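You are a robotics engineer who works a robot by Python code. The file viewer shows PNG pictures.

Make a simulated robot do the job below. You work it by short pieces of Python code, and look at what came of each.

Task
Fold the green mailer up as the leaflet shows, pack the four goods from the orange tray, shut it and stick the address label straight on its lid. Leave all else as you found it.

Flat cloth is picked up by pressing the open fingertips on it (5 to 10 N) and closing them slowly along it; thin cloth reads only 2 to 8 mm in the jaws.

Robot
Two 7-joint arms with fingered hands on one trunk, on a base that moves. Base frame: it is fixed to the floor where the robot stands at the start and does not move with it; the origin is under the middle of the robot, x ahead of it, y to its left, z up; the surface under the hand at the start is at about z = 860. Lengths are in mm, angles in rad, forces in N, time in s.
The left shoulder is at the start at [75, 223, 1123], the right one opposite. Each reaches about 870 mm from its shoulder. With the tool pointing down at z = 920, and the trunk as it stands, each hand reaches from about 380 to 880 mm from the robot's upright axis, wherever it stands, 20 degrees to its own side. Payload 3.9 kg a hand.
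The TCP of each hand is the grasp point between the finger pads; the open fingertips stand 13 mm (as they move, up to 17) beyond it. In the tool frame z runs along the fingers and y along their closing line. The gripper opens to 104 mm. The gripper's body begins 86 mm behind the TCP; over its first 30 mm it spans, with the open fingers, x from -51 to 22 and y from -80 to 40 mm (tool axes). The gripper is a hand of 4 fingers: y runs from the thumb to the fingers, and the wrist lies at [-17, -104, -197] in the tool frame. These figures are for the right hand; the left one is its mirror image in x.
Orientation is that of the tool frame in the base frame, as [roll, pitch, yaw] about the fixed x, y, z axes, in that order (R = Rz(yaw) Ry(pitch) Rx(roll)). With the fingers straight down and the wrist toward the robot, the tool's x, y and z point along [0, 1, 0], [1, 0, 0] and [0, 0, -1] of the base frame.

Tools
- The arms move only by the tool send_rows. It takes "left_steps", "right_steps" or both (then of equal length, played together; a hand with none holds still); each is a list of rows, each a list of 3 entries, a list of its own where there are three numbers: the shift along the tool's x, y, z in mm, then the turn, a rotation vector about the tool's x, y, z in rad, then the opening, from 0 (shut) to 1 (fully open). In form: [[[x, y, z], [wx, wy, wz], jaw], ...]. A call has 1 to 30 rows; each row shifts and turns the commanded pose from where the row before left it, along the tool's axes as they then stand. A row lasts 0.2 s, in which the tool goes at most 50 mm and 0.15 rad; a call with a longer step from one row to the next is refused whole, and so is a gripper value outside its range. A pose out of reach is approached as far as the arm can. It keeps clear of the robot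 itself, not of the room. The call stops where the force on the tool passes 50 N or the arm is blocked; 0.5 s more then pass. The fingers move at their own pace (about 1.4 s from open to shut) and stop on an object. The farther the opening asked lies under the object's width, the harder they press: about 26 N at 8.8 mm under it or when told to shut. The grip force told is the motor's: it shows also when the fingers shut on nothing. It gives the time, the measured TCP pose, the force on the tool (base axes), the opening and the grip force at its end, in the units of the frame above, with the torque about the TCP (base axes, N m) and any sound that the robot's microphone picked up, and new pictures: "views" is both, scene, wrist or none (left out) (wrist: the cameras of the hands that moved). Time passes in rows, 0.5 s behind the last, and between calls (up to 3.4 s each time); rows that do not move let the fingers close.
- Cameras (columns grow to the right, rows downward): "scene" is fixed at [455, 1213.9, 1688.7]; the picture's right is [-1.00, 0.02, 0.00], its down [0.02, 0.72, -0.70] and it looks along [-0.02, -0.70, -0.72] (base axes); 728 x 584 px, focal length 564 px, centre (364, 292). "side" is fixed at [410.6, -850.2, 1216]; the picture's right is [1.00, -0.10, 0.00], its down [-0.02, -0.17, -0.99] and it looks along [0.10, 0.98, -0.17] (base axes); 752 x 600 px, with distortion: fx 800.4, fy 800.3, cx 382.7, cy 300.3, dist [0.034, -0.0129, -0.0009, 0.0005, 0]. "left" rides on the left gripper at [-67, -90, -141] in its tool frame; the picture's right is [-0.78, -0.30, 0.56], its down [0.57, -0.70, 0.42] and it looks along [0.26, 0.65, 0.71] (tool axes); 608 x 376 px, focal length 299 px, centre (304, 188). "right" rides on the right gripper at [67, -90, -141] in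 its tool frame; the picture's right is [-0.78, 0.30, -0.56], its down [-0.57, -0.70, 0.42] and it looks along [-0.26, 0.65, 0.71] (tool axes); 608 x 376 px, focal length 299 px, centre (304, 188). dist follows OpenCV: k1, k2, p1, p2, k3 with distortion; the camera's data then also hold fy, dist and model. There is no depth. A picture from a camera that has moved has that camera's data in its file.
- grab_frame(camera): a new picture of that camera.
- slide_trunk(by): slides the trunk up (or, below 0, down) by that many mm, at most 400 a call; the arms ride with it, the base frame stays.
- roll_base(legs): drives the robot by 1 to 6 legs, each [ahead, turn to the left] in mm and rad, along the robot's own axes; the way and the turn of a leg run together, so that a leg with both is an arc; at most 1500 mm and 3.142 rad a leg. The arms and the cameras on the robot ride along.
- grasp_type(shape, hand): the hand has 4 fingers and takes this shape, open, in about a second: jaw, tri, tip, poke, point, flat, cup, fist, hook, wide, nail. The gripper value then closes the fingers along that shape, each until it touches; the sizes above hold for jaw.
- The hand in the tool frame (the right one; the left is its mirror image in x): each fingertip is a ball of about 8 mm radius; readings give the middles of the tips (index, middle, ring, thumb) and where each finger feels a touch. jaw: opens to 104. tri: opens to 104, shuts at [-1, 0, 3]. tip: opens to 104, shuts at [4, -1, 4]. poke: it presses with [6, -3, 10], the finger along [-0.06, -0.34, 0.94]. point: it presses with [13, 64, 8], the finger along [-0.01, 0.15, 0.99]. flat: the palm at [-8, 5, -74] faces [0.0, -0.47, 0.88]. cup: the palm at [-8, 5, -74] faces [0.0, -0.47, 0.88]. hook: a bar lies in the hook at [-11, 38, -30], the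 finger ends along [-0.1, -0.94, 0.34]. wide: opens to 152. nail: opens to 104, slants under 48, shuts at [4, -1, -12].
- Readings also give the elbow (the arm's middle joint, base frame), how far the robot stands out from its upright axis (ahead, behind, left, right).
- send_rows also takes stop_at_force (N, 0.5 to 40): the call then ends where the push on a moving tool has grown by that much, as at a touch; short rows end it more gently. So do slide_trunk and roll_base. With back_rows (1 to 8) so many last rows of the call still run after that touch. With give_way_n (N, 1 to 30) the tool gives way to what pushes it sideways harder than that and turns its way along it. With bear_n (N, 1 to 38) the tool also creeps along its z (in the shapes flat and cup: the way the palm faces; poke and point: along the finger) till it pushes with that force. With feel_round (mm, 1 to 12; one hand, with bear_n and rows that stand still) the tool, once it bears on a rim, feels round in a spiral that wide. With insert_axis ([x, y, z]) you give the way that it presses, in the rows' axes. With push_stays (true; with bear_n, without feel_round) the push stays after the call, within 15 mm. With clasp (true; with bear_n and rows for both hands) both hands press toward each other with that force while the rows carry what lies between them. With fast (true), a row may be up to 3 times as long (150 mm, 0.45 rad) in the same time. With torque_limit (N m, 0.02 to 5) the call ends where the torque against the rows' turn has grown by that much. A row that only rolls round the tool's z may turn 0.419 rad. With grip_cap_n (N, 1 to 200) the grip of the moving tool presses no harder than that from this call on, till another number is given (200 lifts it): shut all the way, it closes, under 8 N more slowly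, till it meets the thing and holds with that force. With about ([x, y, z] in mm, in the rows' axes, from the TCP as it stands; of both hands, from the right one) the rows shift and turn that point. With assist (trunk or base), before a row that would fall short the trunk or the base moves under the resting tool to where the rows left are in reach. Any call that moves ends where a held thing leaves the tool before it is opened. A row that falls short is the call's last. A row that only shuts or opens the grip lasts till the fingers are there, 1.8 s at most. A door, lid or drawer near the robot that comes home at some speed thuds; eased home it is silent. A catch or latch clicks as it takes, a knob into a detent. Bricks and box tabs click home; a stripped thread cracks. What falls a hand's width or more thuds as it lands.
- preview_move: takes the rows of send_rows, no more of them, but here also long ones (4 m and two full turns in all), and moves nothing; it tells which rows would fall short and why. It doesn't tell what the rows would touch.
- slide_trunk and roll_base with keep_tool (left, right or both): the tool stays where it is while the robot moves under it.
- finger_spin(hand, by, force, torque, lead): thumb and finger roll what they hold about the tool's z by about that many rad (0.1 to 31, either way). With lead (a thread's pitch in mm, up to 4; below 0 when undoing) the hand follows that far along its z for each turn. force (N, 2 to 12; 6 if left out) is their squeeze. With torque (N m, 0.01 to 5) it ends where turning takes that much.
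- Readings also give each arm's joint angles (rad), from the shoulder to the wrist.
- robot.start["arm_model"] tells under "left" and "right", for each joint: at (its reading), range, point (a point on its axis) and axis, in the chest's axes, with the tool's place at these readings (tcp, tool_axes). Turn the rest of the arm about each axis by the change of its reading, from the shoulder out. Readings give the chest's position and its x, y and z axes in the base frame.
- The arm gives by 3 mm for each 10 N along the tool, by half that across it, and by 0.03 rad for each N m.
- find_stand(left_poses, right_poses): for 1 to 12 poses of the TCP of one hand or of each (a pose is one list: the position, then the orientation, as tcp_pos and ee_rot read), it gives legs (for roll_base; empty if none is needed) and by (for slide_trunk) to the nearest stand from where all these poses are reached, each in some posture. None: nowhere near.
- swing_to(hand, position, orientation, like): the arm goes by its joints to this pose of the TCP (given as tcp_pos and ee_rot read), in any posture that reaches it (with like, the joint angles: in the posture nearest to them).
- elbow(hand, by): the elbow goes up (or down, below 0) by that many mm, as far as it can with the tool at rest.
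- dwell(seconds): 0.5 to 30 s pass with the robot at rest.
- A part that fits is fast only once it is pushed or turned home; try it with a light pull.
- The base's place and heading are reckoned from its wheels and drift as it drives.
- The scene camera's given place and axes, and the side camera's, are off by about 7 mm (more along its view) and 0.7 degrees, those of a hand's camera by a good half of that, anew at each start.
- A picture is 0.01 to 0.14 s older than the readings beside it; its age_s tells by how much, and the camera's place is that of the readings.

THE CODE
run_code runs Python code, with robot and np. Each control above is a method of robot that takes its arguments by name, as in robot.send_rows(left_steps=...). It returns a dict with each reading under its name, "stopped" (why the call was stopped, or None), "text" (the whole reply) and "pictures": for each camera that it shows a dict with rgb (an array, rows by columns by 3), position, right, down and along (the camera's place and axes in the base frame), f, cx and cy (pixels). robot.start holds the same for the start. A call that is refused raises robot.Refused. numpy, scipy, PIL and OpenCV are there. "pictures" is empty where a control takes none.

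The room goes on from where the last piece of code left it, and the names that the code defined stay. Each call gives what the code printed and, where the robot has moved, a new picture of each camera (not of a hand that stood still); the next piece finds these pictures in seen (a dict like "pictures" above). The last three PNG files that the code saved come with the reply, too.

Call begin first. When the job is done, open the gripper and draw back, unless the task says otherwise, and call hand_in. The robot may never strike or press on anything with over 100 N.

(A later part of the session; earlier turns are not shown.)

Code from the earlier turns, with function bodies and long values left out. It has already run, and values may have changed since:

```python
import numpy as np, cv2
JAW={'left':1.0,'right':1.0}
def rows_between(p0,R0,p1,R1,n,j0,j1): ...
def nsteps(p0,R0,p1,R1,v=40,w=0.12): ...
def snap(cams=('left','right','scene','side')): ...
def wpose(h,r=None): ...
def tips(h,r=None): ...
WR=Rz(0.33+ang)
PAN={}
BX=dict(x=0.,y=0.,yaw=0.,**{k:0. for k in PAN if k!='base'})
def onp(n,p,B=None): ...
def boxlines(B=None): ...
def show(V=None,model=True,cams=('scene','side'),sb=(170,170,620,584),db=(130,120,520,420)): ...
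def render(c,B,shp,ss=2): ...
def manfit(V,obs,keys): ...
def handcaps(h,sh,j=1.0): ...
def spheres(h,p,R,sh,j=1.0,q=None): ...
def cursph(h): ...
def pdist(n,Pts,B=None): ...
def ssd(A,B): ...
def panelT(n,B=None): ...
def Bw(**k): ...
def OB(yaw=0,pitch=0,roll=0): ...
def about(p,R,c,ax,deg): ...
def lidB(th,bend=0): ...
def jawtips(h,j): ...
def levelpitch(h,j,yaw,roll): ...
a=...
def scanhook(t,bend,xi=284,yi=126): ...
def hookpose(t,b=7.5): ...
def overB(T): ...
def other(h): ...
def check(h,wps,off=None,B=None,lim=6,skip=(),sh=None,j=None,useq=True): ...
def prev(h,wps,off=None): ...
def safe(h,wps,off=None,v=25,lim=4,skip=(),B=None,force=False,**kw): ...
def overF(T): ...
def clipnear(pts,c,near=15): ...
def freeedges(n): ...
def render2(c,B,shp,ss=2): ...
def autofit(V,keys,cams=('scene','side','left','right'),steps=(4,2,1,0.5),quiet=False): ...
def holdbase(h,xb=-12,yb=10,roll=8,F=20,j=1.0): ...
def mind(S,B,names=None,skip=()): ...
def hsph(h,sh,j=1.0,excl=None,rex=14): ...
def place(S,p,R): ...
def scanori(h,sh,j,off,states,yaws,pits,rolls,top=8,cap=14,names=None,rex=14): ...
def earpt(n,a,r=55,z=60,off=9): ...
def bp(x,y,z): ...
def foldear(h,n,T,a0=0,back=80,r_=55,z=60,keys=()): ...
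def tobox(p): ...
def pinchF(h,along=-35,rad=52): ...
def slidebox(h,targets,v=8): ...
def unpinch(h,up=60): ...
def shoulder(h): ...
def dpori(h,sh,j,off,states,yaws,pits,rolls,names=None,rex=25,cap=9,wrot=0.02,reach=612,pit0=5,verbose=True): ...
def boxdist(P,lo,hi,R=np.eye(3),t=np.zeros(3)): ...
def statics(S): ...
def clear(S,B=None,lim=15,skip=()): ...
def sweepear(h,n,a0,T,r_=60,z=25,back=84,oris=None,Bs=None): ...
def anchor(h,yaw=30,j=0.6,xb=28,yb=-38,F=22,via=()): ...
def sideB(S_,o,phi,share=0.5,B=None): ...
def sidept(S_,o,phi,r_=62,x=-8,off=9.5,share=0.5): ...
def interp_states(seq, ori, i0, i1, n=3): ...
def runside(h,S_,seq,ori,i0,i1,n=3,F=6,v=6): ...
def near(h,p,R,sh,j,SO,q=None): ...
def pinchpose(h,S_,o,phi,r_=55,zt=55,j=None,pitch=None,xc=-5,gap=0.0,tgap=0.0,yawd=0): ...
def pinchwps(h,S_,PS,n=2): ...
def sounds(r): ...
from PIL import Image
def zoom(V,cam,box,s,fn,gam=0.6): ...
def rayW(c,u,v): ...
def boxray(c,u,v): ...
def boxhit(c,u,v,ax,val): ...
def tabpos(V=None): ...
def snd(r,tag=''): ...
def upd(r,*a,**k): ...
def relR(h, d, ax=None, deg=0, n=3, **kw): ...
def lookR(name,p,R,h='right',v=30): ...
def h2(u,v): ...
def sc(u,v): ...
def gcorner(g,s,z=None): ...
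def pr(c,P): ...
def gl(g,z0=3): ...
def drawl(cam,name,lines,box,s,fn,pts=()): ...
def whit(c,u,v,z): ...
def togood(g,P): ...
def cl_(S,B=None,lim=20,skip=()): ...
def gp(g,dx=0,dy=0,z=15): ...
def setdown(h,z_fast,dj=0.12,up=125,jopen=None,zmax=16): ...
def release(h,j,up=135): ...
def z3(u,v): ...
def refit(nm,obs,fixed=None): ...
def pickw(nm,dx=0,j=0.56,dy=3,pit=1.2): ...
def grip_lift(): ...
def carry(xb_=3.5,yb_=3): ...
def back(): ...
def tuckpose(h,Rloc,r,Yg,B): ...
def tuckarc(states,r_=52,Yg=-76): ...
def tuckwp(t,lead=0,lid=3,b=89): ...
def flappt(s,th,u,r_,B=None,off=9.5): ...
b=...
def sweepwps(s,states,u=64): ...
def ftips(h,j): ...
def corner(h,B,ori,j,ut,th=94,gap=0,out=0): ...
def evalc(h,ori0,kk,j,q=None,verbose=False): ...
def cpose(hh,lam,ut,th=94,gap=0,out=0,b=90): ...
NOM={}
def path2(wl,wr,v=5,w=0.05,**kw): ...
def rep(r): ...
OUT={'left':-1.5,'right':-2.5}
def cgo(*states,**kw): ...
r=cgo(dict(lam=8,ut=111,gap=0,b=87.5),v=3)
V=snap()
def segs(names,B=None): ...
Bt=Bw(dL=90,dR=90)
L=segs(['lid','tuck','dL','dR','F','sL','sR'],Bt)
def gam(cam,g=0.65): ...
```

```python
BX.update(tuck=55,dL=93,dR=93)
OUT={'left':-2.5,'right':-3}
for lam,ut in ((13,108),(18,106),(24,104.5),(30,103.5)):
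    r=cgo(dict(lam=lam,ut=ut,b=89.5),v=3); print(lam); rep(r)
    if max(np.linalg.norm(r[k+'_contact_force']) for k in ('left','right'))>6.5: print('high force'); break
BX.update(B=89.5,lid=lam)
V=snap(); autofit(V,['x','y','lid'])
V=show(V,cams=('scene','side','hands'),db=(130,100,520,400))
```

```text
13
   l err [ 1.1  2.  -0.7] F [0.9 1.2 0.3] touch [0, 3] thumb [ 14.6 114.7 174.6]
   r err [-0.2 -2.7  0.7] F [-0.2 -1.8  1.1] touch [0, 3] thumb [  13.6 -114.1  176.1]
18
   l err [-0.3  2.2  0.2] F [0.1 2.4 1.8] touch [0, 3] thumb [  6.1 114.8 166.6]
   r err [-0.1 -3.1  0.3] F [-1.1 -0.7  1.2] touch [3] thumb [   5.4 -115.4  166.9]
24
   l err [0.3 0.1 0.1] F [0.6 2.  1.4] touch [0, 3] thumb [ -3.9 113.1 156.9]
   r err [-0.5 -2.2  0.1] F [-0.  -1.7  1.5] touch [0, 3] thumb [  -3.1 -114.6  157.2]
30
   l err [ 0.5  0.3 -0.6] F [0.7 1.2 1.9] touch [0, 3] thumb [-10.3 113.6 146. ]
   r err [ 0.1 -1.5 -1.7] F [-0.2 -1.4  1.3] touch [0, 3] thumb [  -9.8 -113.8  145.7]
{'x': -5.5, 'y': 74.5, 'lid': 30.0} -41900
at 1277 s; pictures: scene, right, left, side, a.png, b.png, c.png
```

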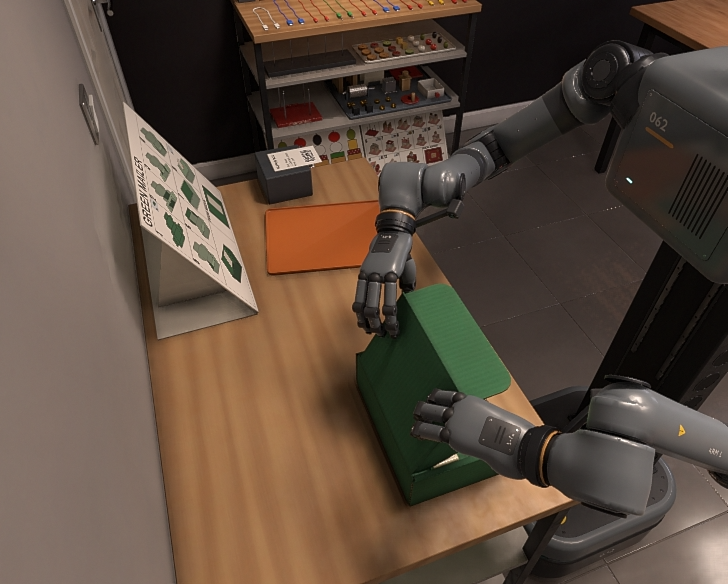

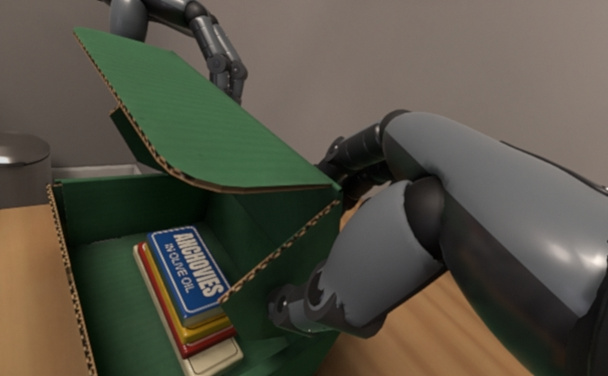

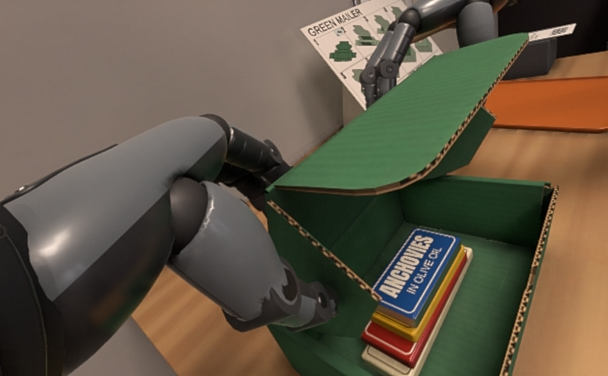

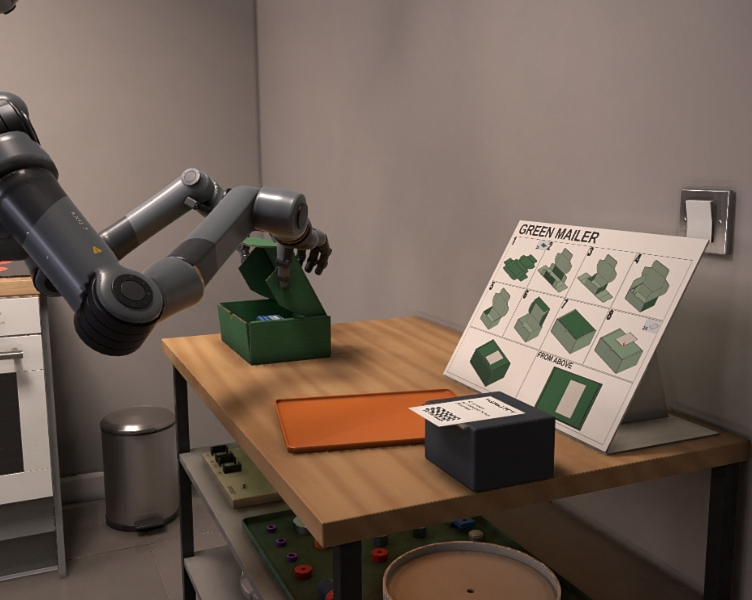

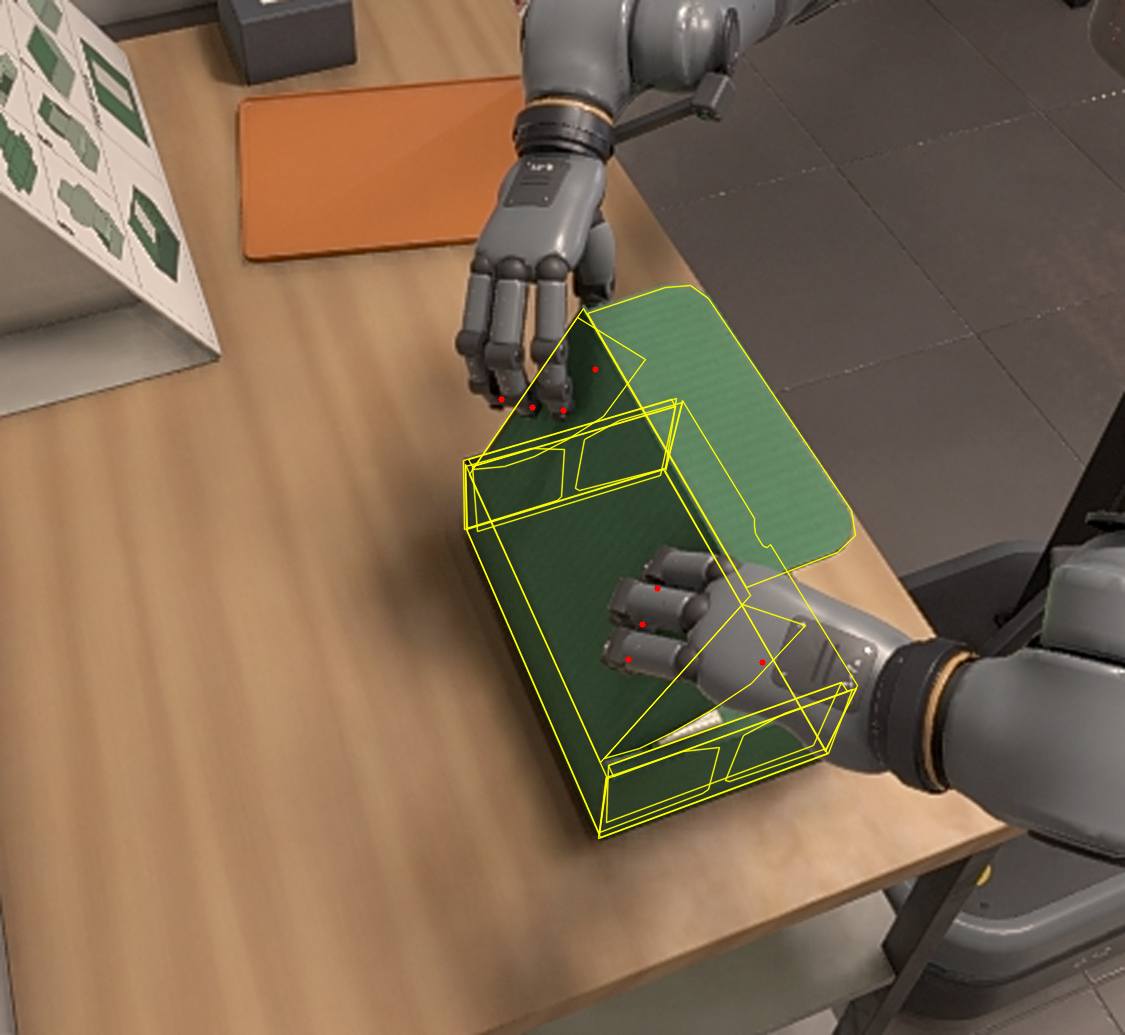

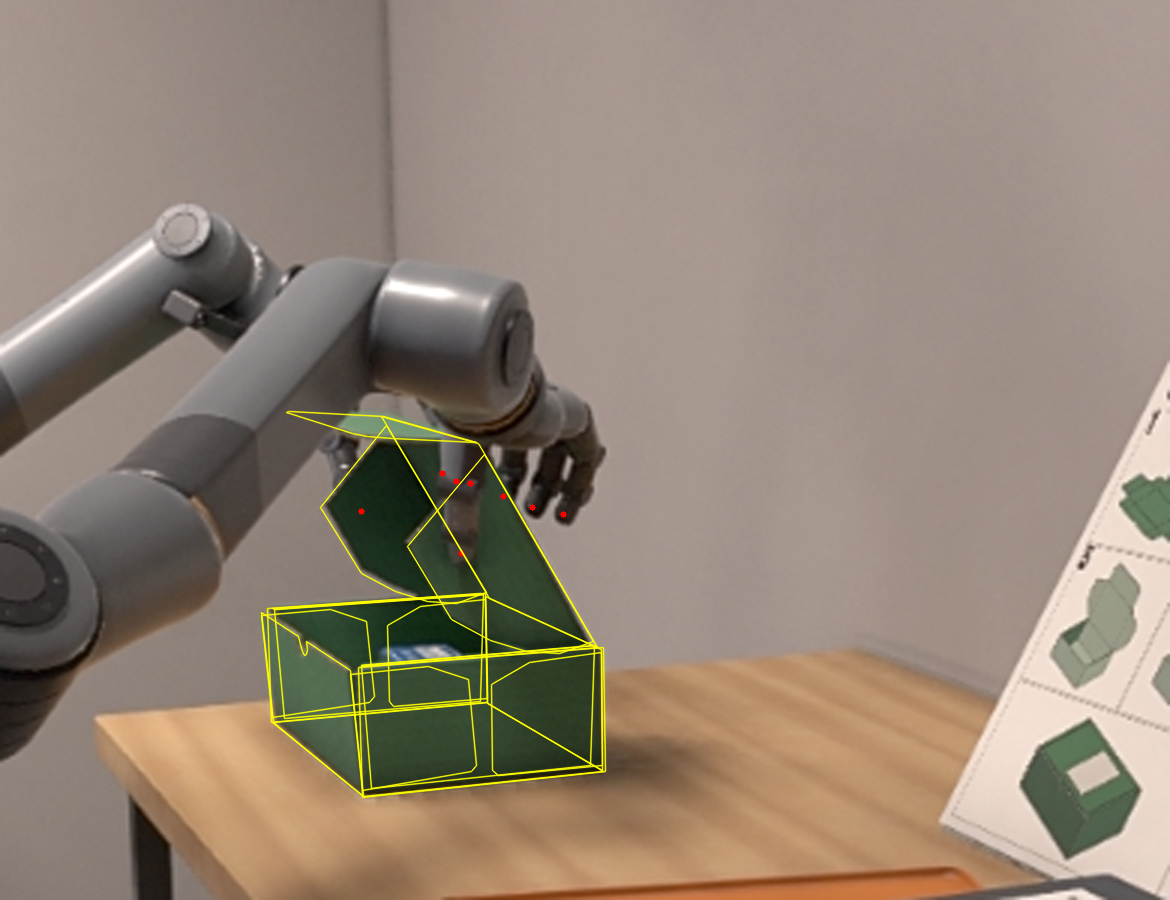

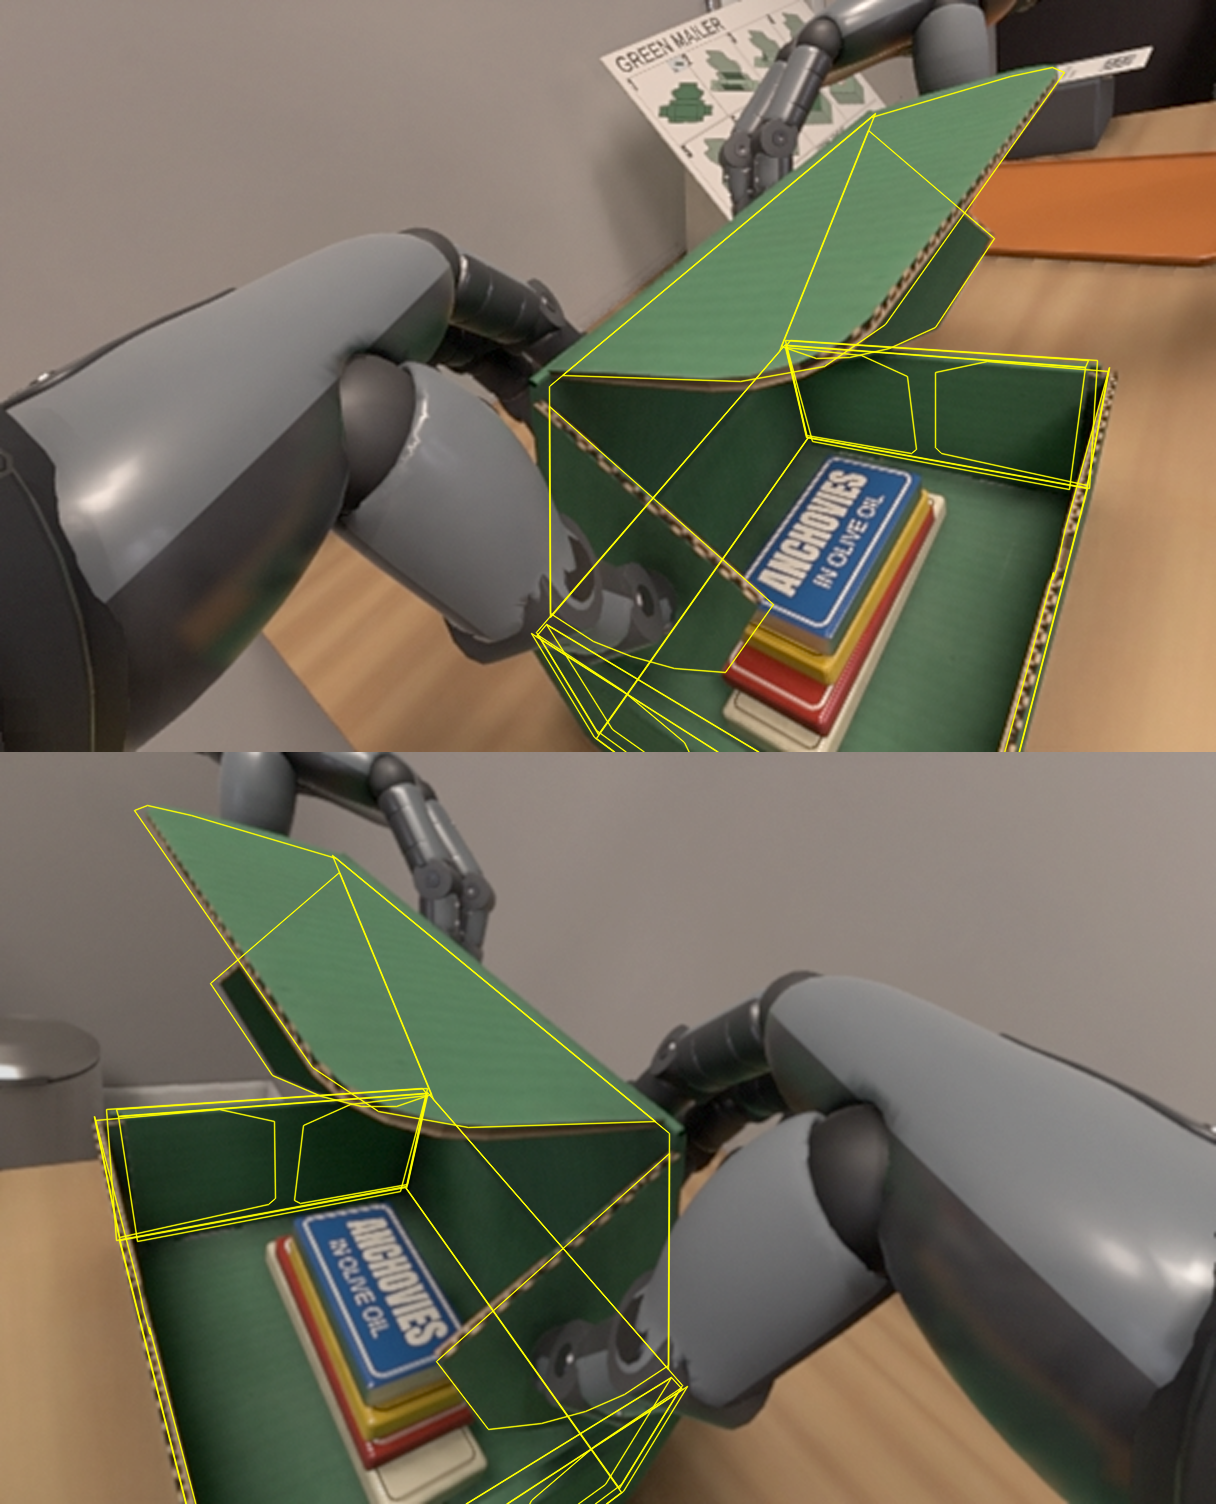

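```python
BX.update(x=-6,y=75.5)
for lam,ut,o in ((37,103,0),(44,103,1),(51,103,2),(57,104,2)):
    r=cgo(dict(lam=lam,ut=ut,b=89.5,out=o),v=3); print(lam); rep(r)
    if max(np.linalg.norm(r[k+'_contact_force']) for k in ('left','right'))>6.5: print('high force'); break
else:
    r=cgo(dict(lam=57,ut=104,b=89.5,out=12),v=3); rep(r)
BX.update(B=89.5,lid=lam,dL=89.5,dR=89.5)
V=snap(); autofit(V,['lid','B'])
V=show(V,cams=('scene','side','hands'),db=(130,100,520,400))
```

```text
37
   l err [ 0.   1.1 -0.3] F [1.2 1.4 0.4] touch [0, 3] thumb [-18.1 114.3 134.5]
   r err [ 0.1 -1.6 -1. ] F [ 0.7 -1.9  1. ] touch [0, 3] thumb [ -17.2 -113.8  134.7]
44
   l err [1.  0.1 0.7] F [0.2 0.7 1. ] touch [0, 3] thumb [-22.  112.7 124.9]
   r err [-0.1 -1.6 -0.8] F [-0.4 -1.2  0.8] touch [0, 3] thumb [ -23.6 -114.9  123. ]
51
   l err [-0.2  0.3  0.9] F [-0.5  1.5  1.3] touch [0, 3] thumb [-28.1 115.7 111.8]
   r err [ 1.4 -0.5 -0.9] F [-0.3 -0.3  2.3] touch [0, 3] thumb [ -26.7 -114.9  110.1]
57
   l err [ 0.8 -0.6 -0.4] F [0.2 0.8 0.5] touch [0, 3] thumb [-31.2 114.3 101. ]
   r err [-0.4 -1.6 -0.6] F [-0.8 -1.5  1.9] touch [0, 3] thumb [ -32.  -115.9   99.6]
   l err [ 0.   0.4 -1.4] F [ 0.1 -0.3  0.9] touch [0] thumb [-32.1 126.   98.5]
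   r err [ 0.  -2.5 -0.8] F [0.3 0.5 0.1] touch [0] thumb [ -31.6 -126.8   99.4]
{'lid': 58.5, 'B': 88.5} -48103
at 1284 s; pictures: scene, right, left, side, a.png, b.png, c.png
```

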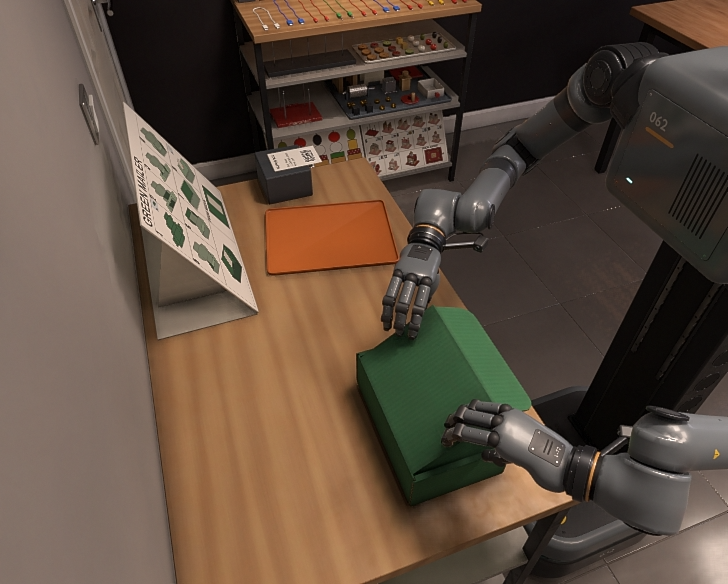

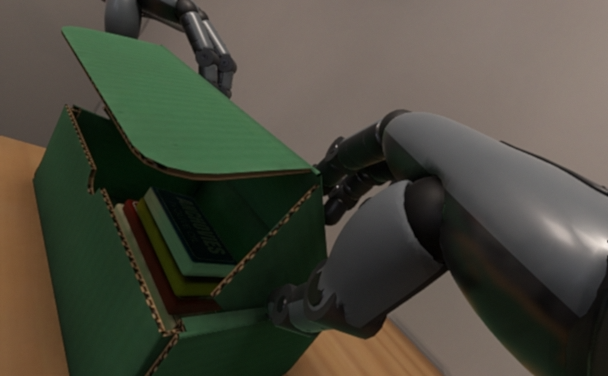

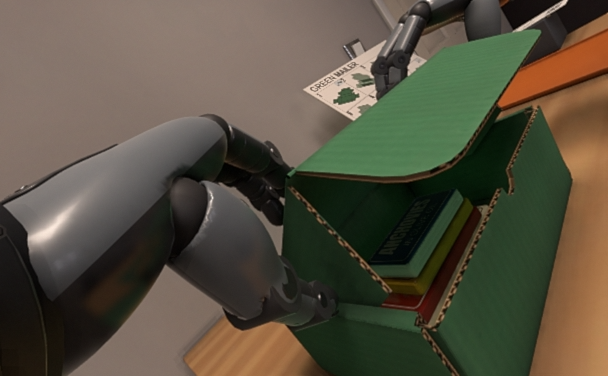

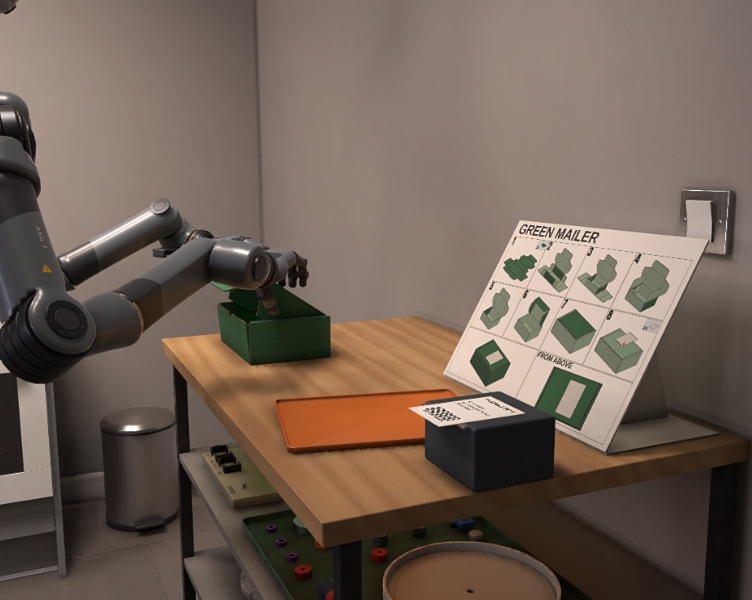

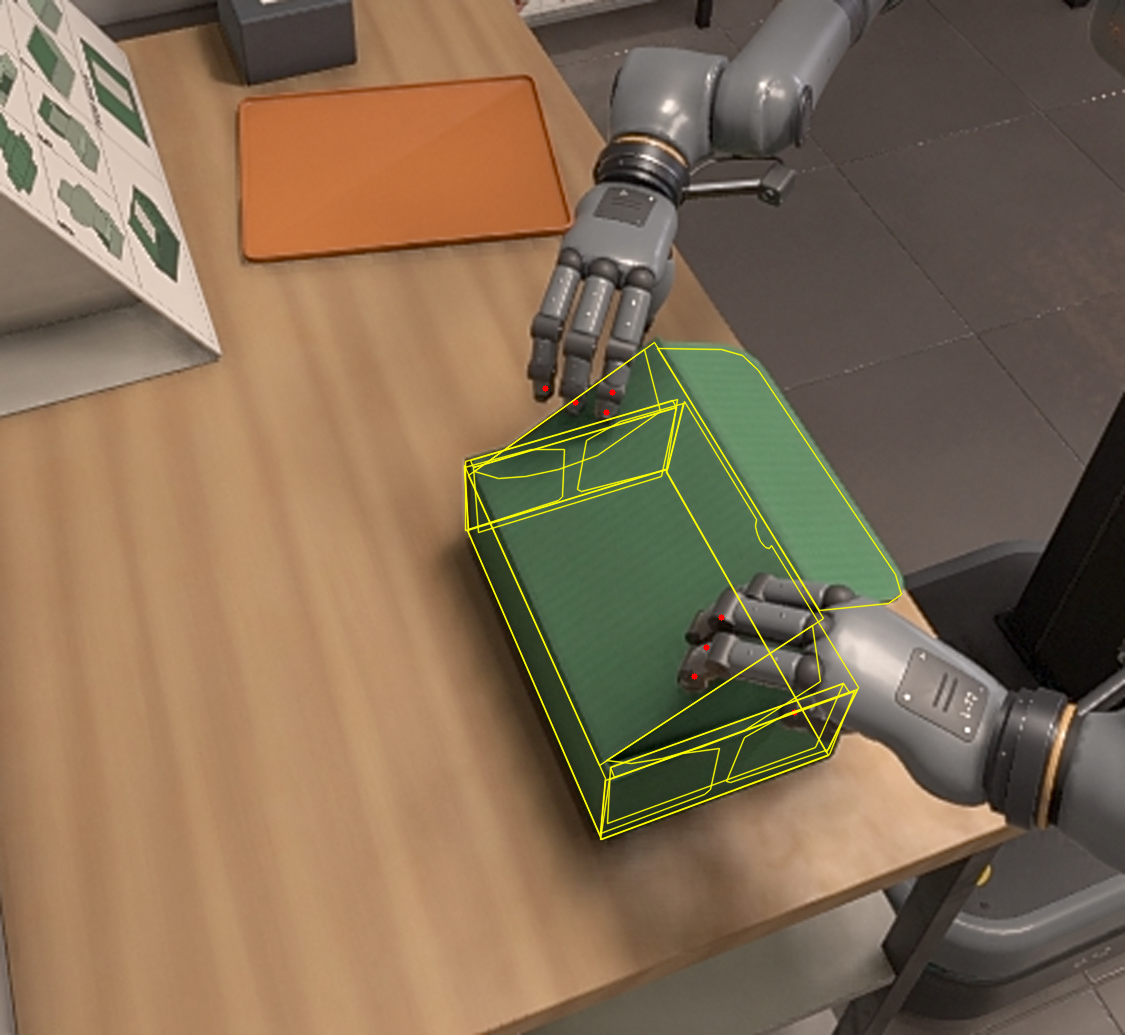

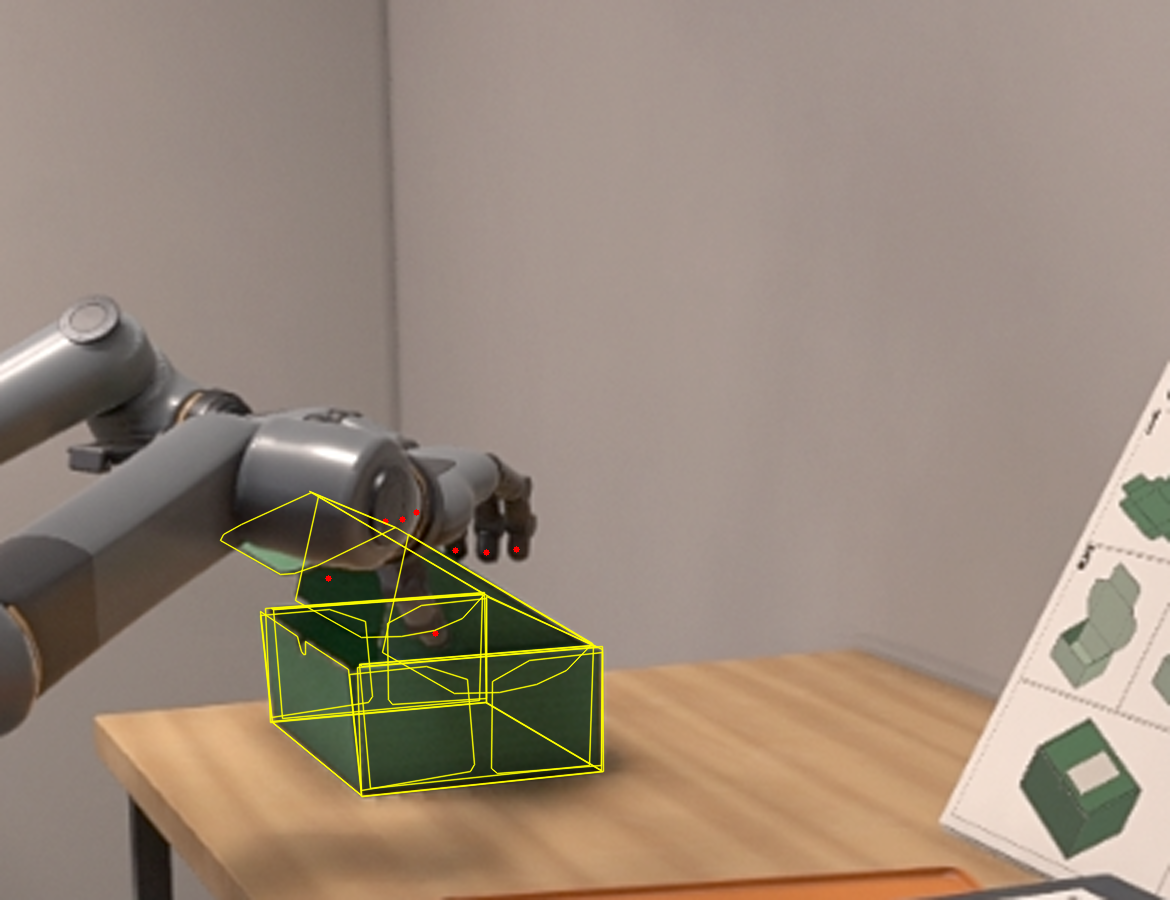

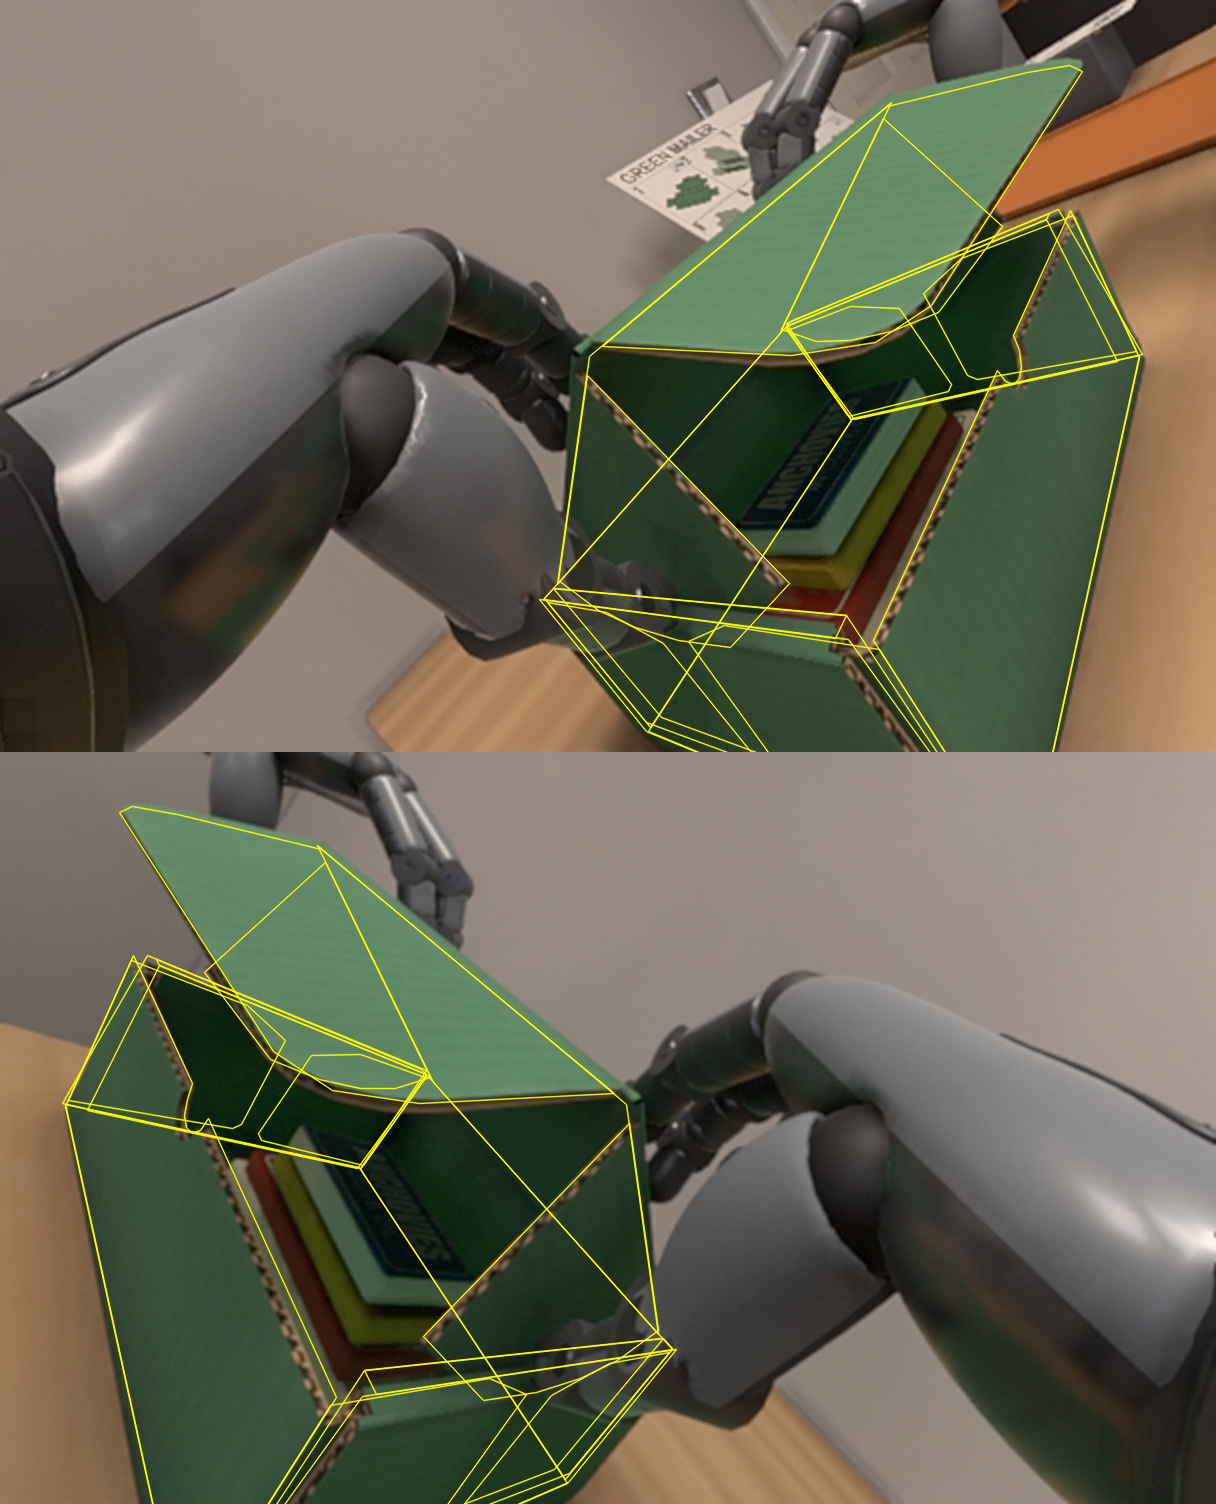

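```python
r=cgo(dict(lam=50,ut=106,b=89.5,out=14),v=3); rep(r)
r=cgo(dict(lam=42,ut=110,b=89.5,out=16),v=4); rep(r)
r=cgo(dict(lam=30,ut=125,b=89.5,out=50),v=8); rep(r)
r=upd(robot.dwell(seconds=3))
BX.update(B=87,lid=54)
V=snap(); autofit(V,['lid','B','tuck'])
V=show(V,cams=('scene','side','hands'),db=(130,100,520,400))
```

```text
l err [ 0.2  0.3 -1.1] F [0.1 0.2 1.5] touch [0] thumb [-30.  127.9 113.2]
   r err [ 0.2 -1.3 -1.5] F [-0.4  0.3 -0.2] touch [] thumb [ -29.6 -127.6  113.2]
   l err [ 1.   0.5 -0.5] F [-0.2 -0.3 -0.1] touch [] thumb [-26.  130.  131.6]
   r err [-0.1 -1.3 -0.7] F [-0.3 -0.2  1. ] touch [] thumb [ -26.6 -129.5  131.6]
   l err [ 0.9  1.  -0.1] F [0.7 0.2 0.3] touch [] thumb [-20.3 164.5 165.6]
   r err [-0.4 -1.4 -0.4] F [-0.2  1.  -0.5] touch [] thumb [ -21.1 -163.8  165.7]
{'lid': 52.0, 'B': 87.0, 'tuck': 51.0} -41491
at 1291 s; pictures: scene, right, left, side, a.png, b.png, c.png
```

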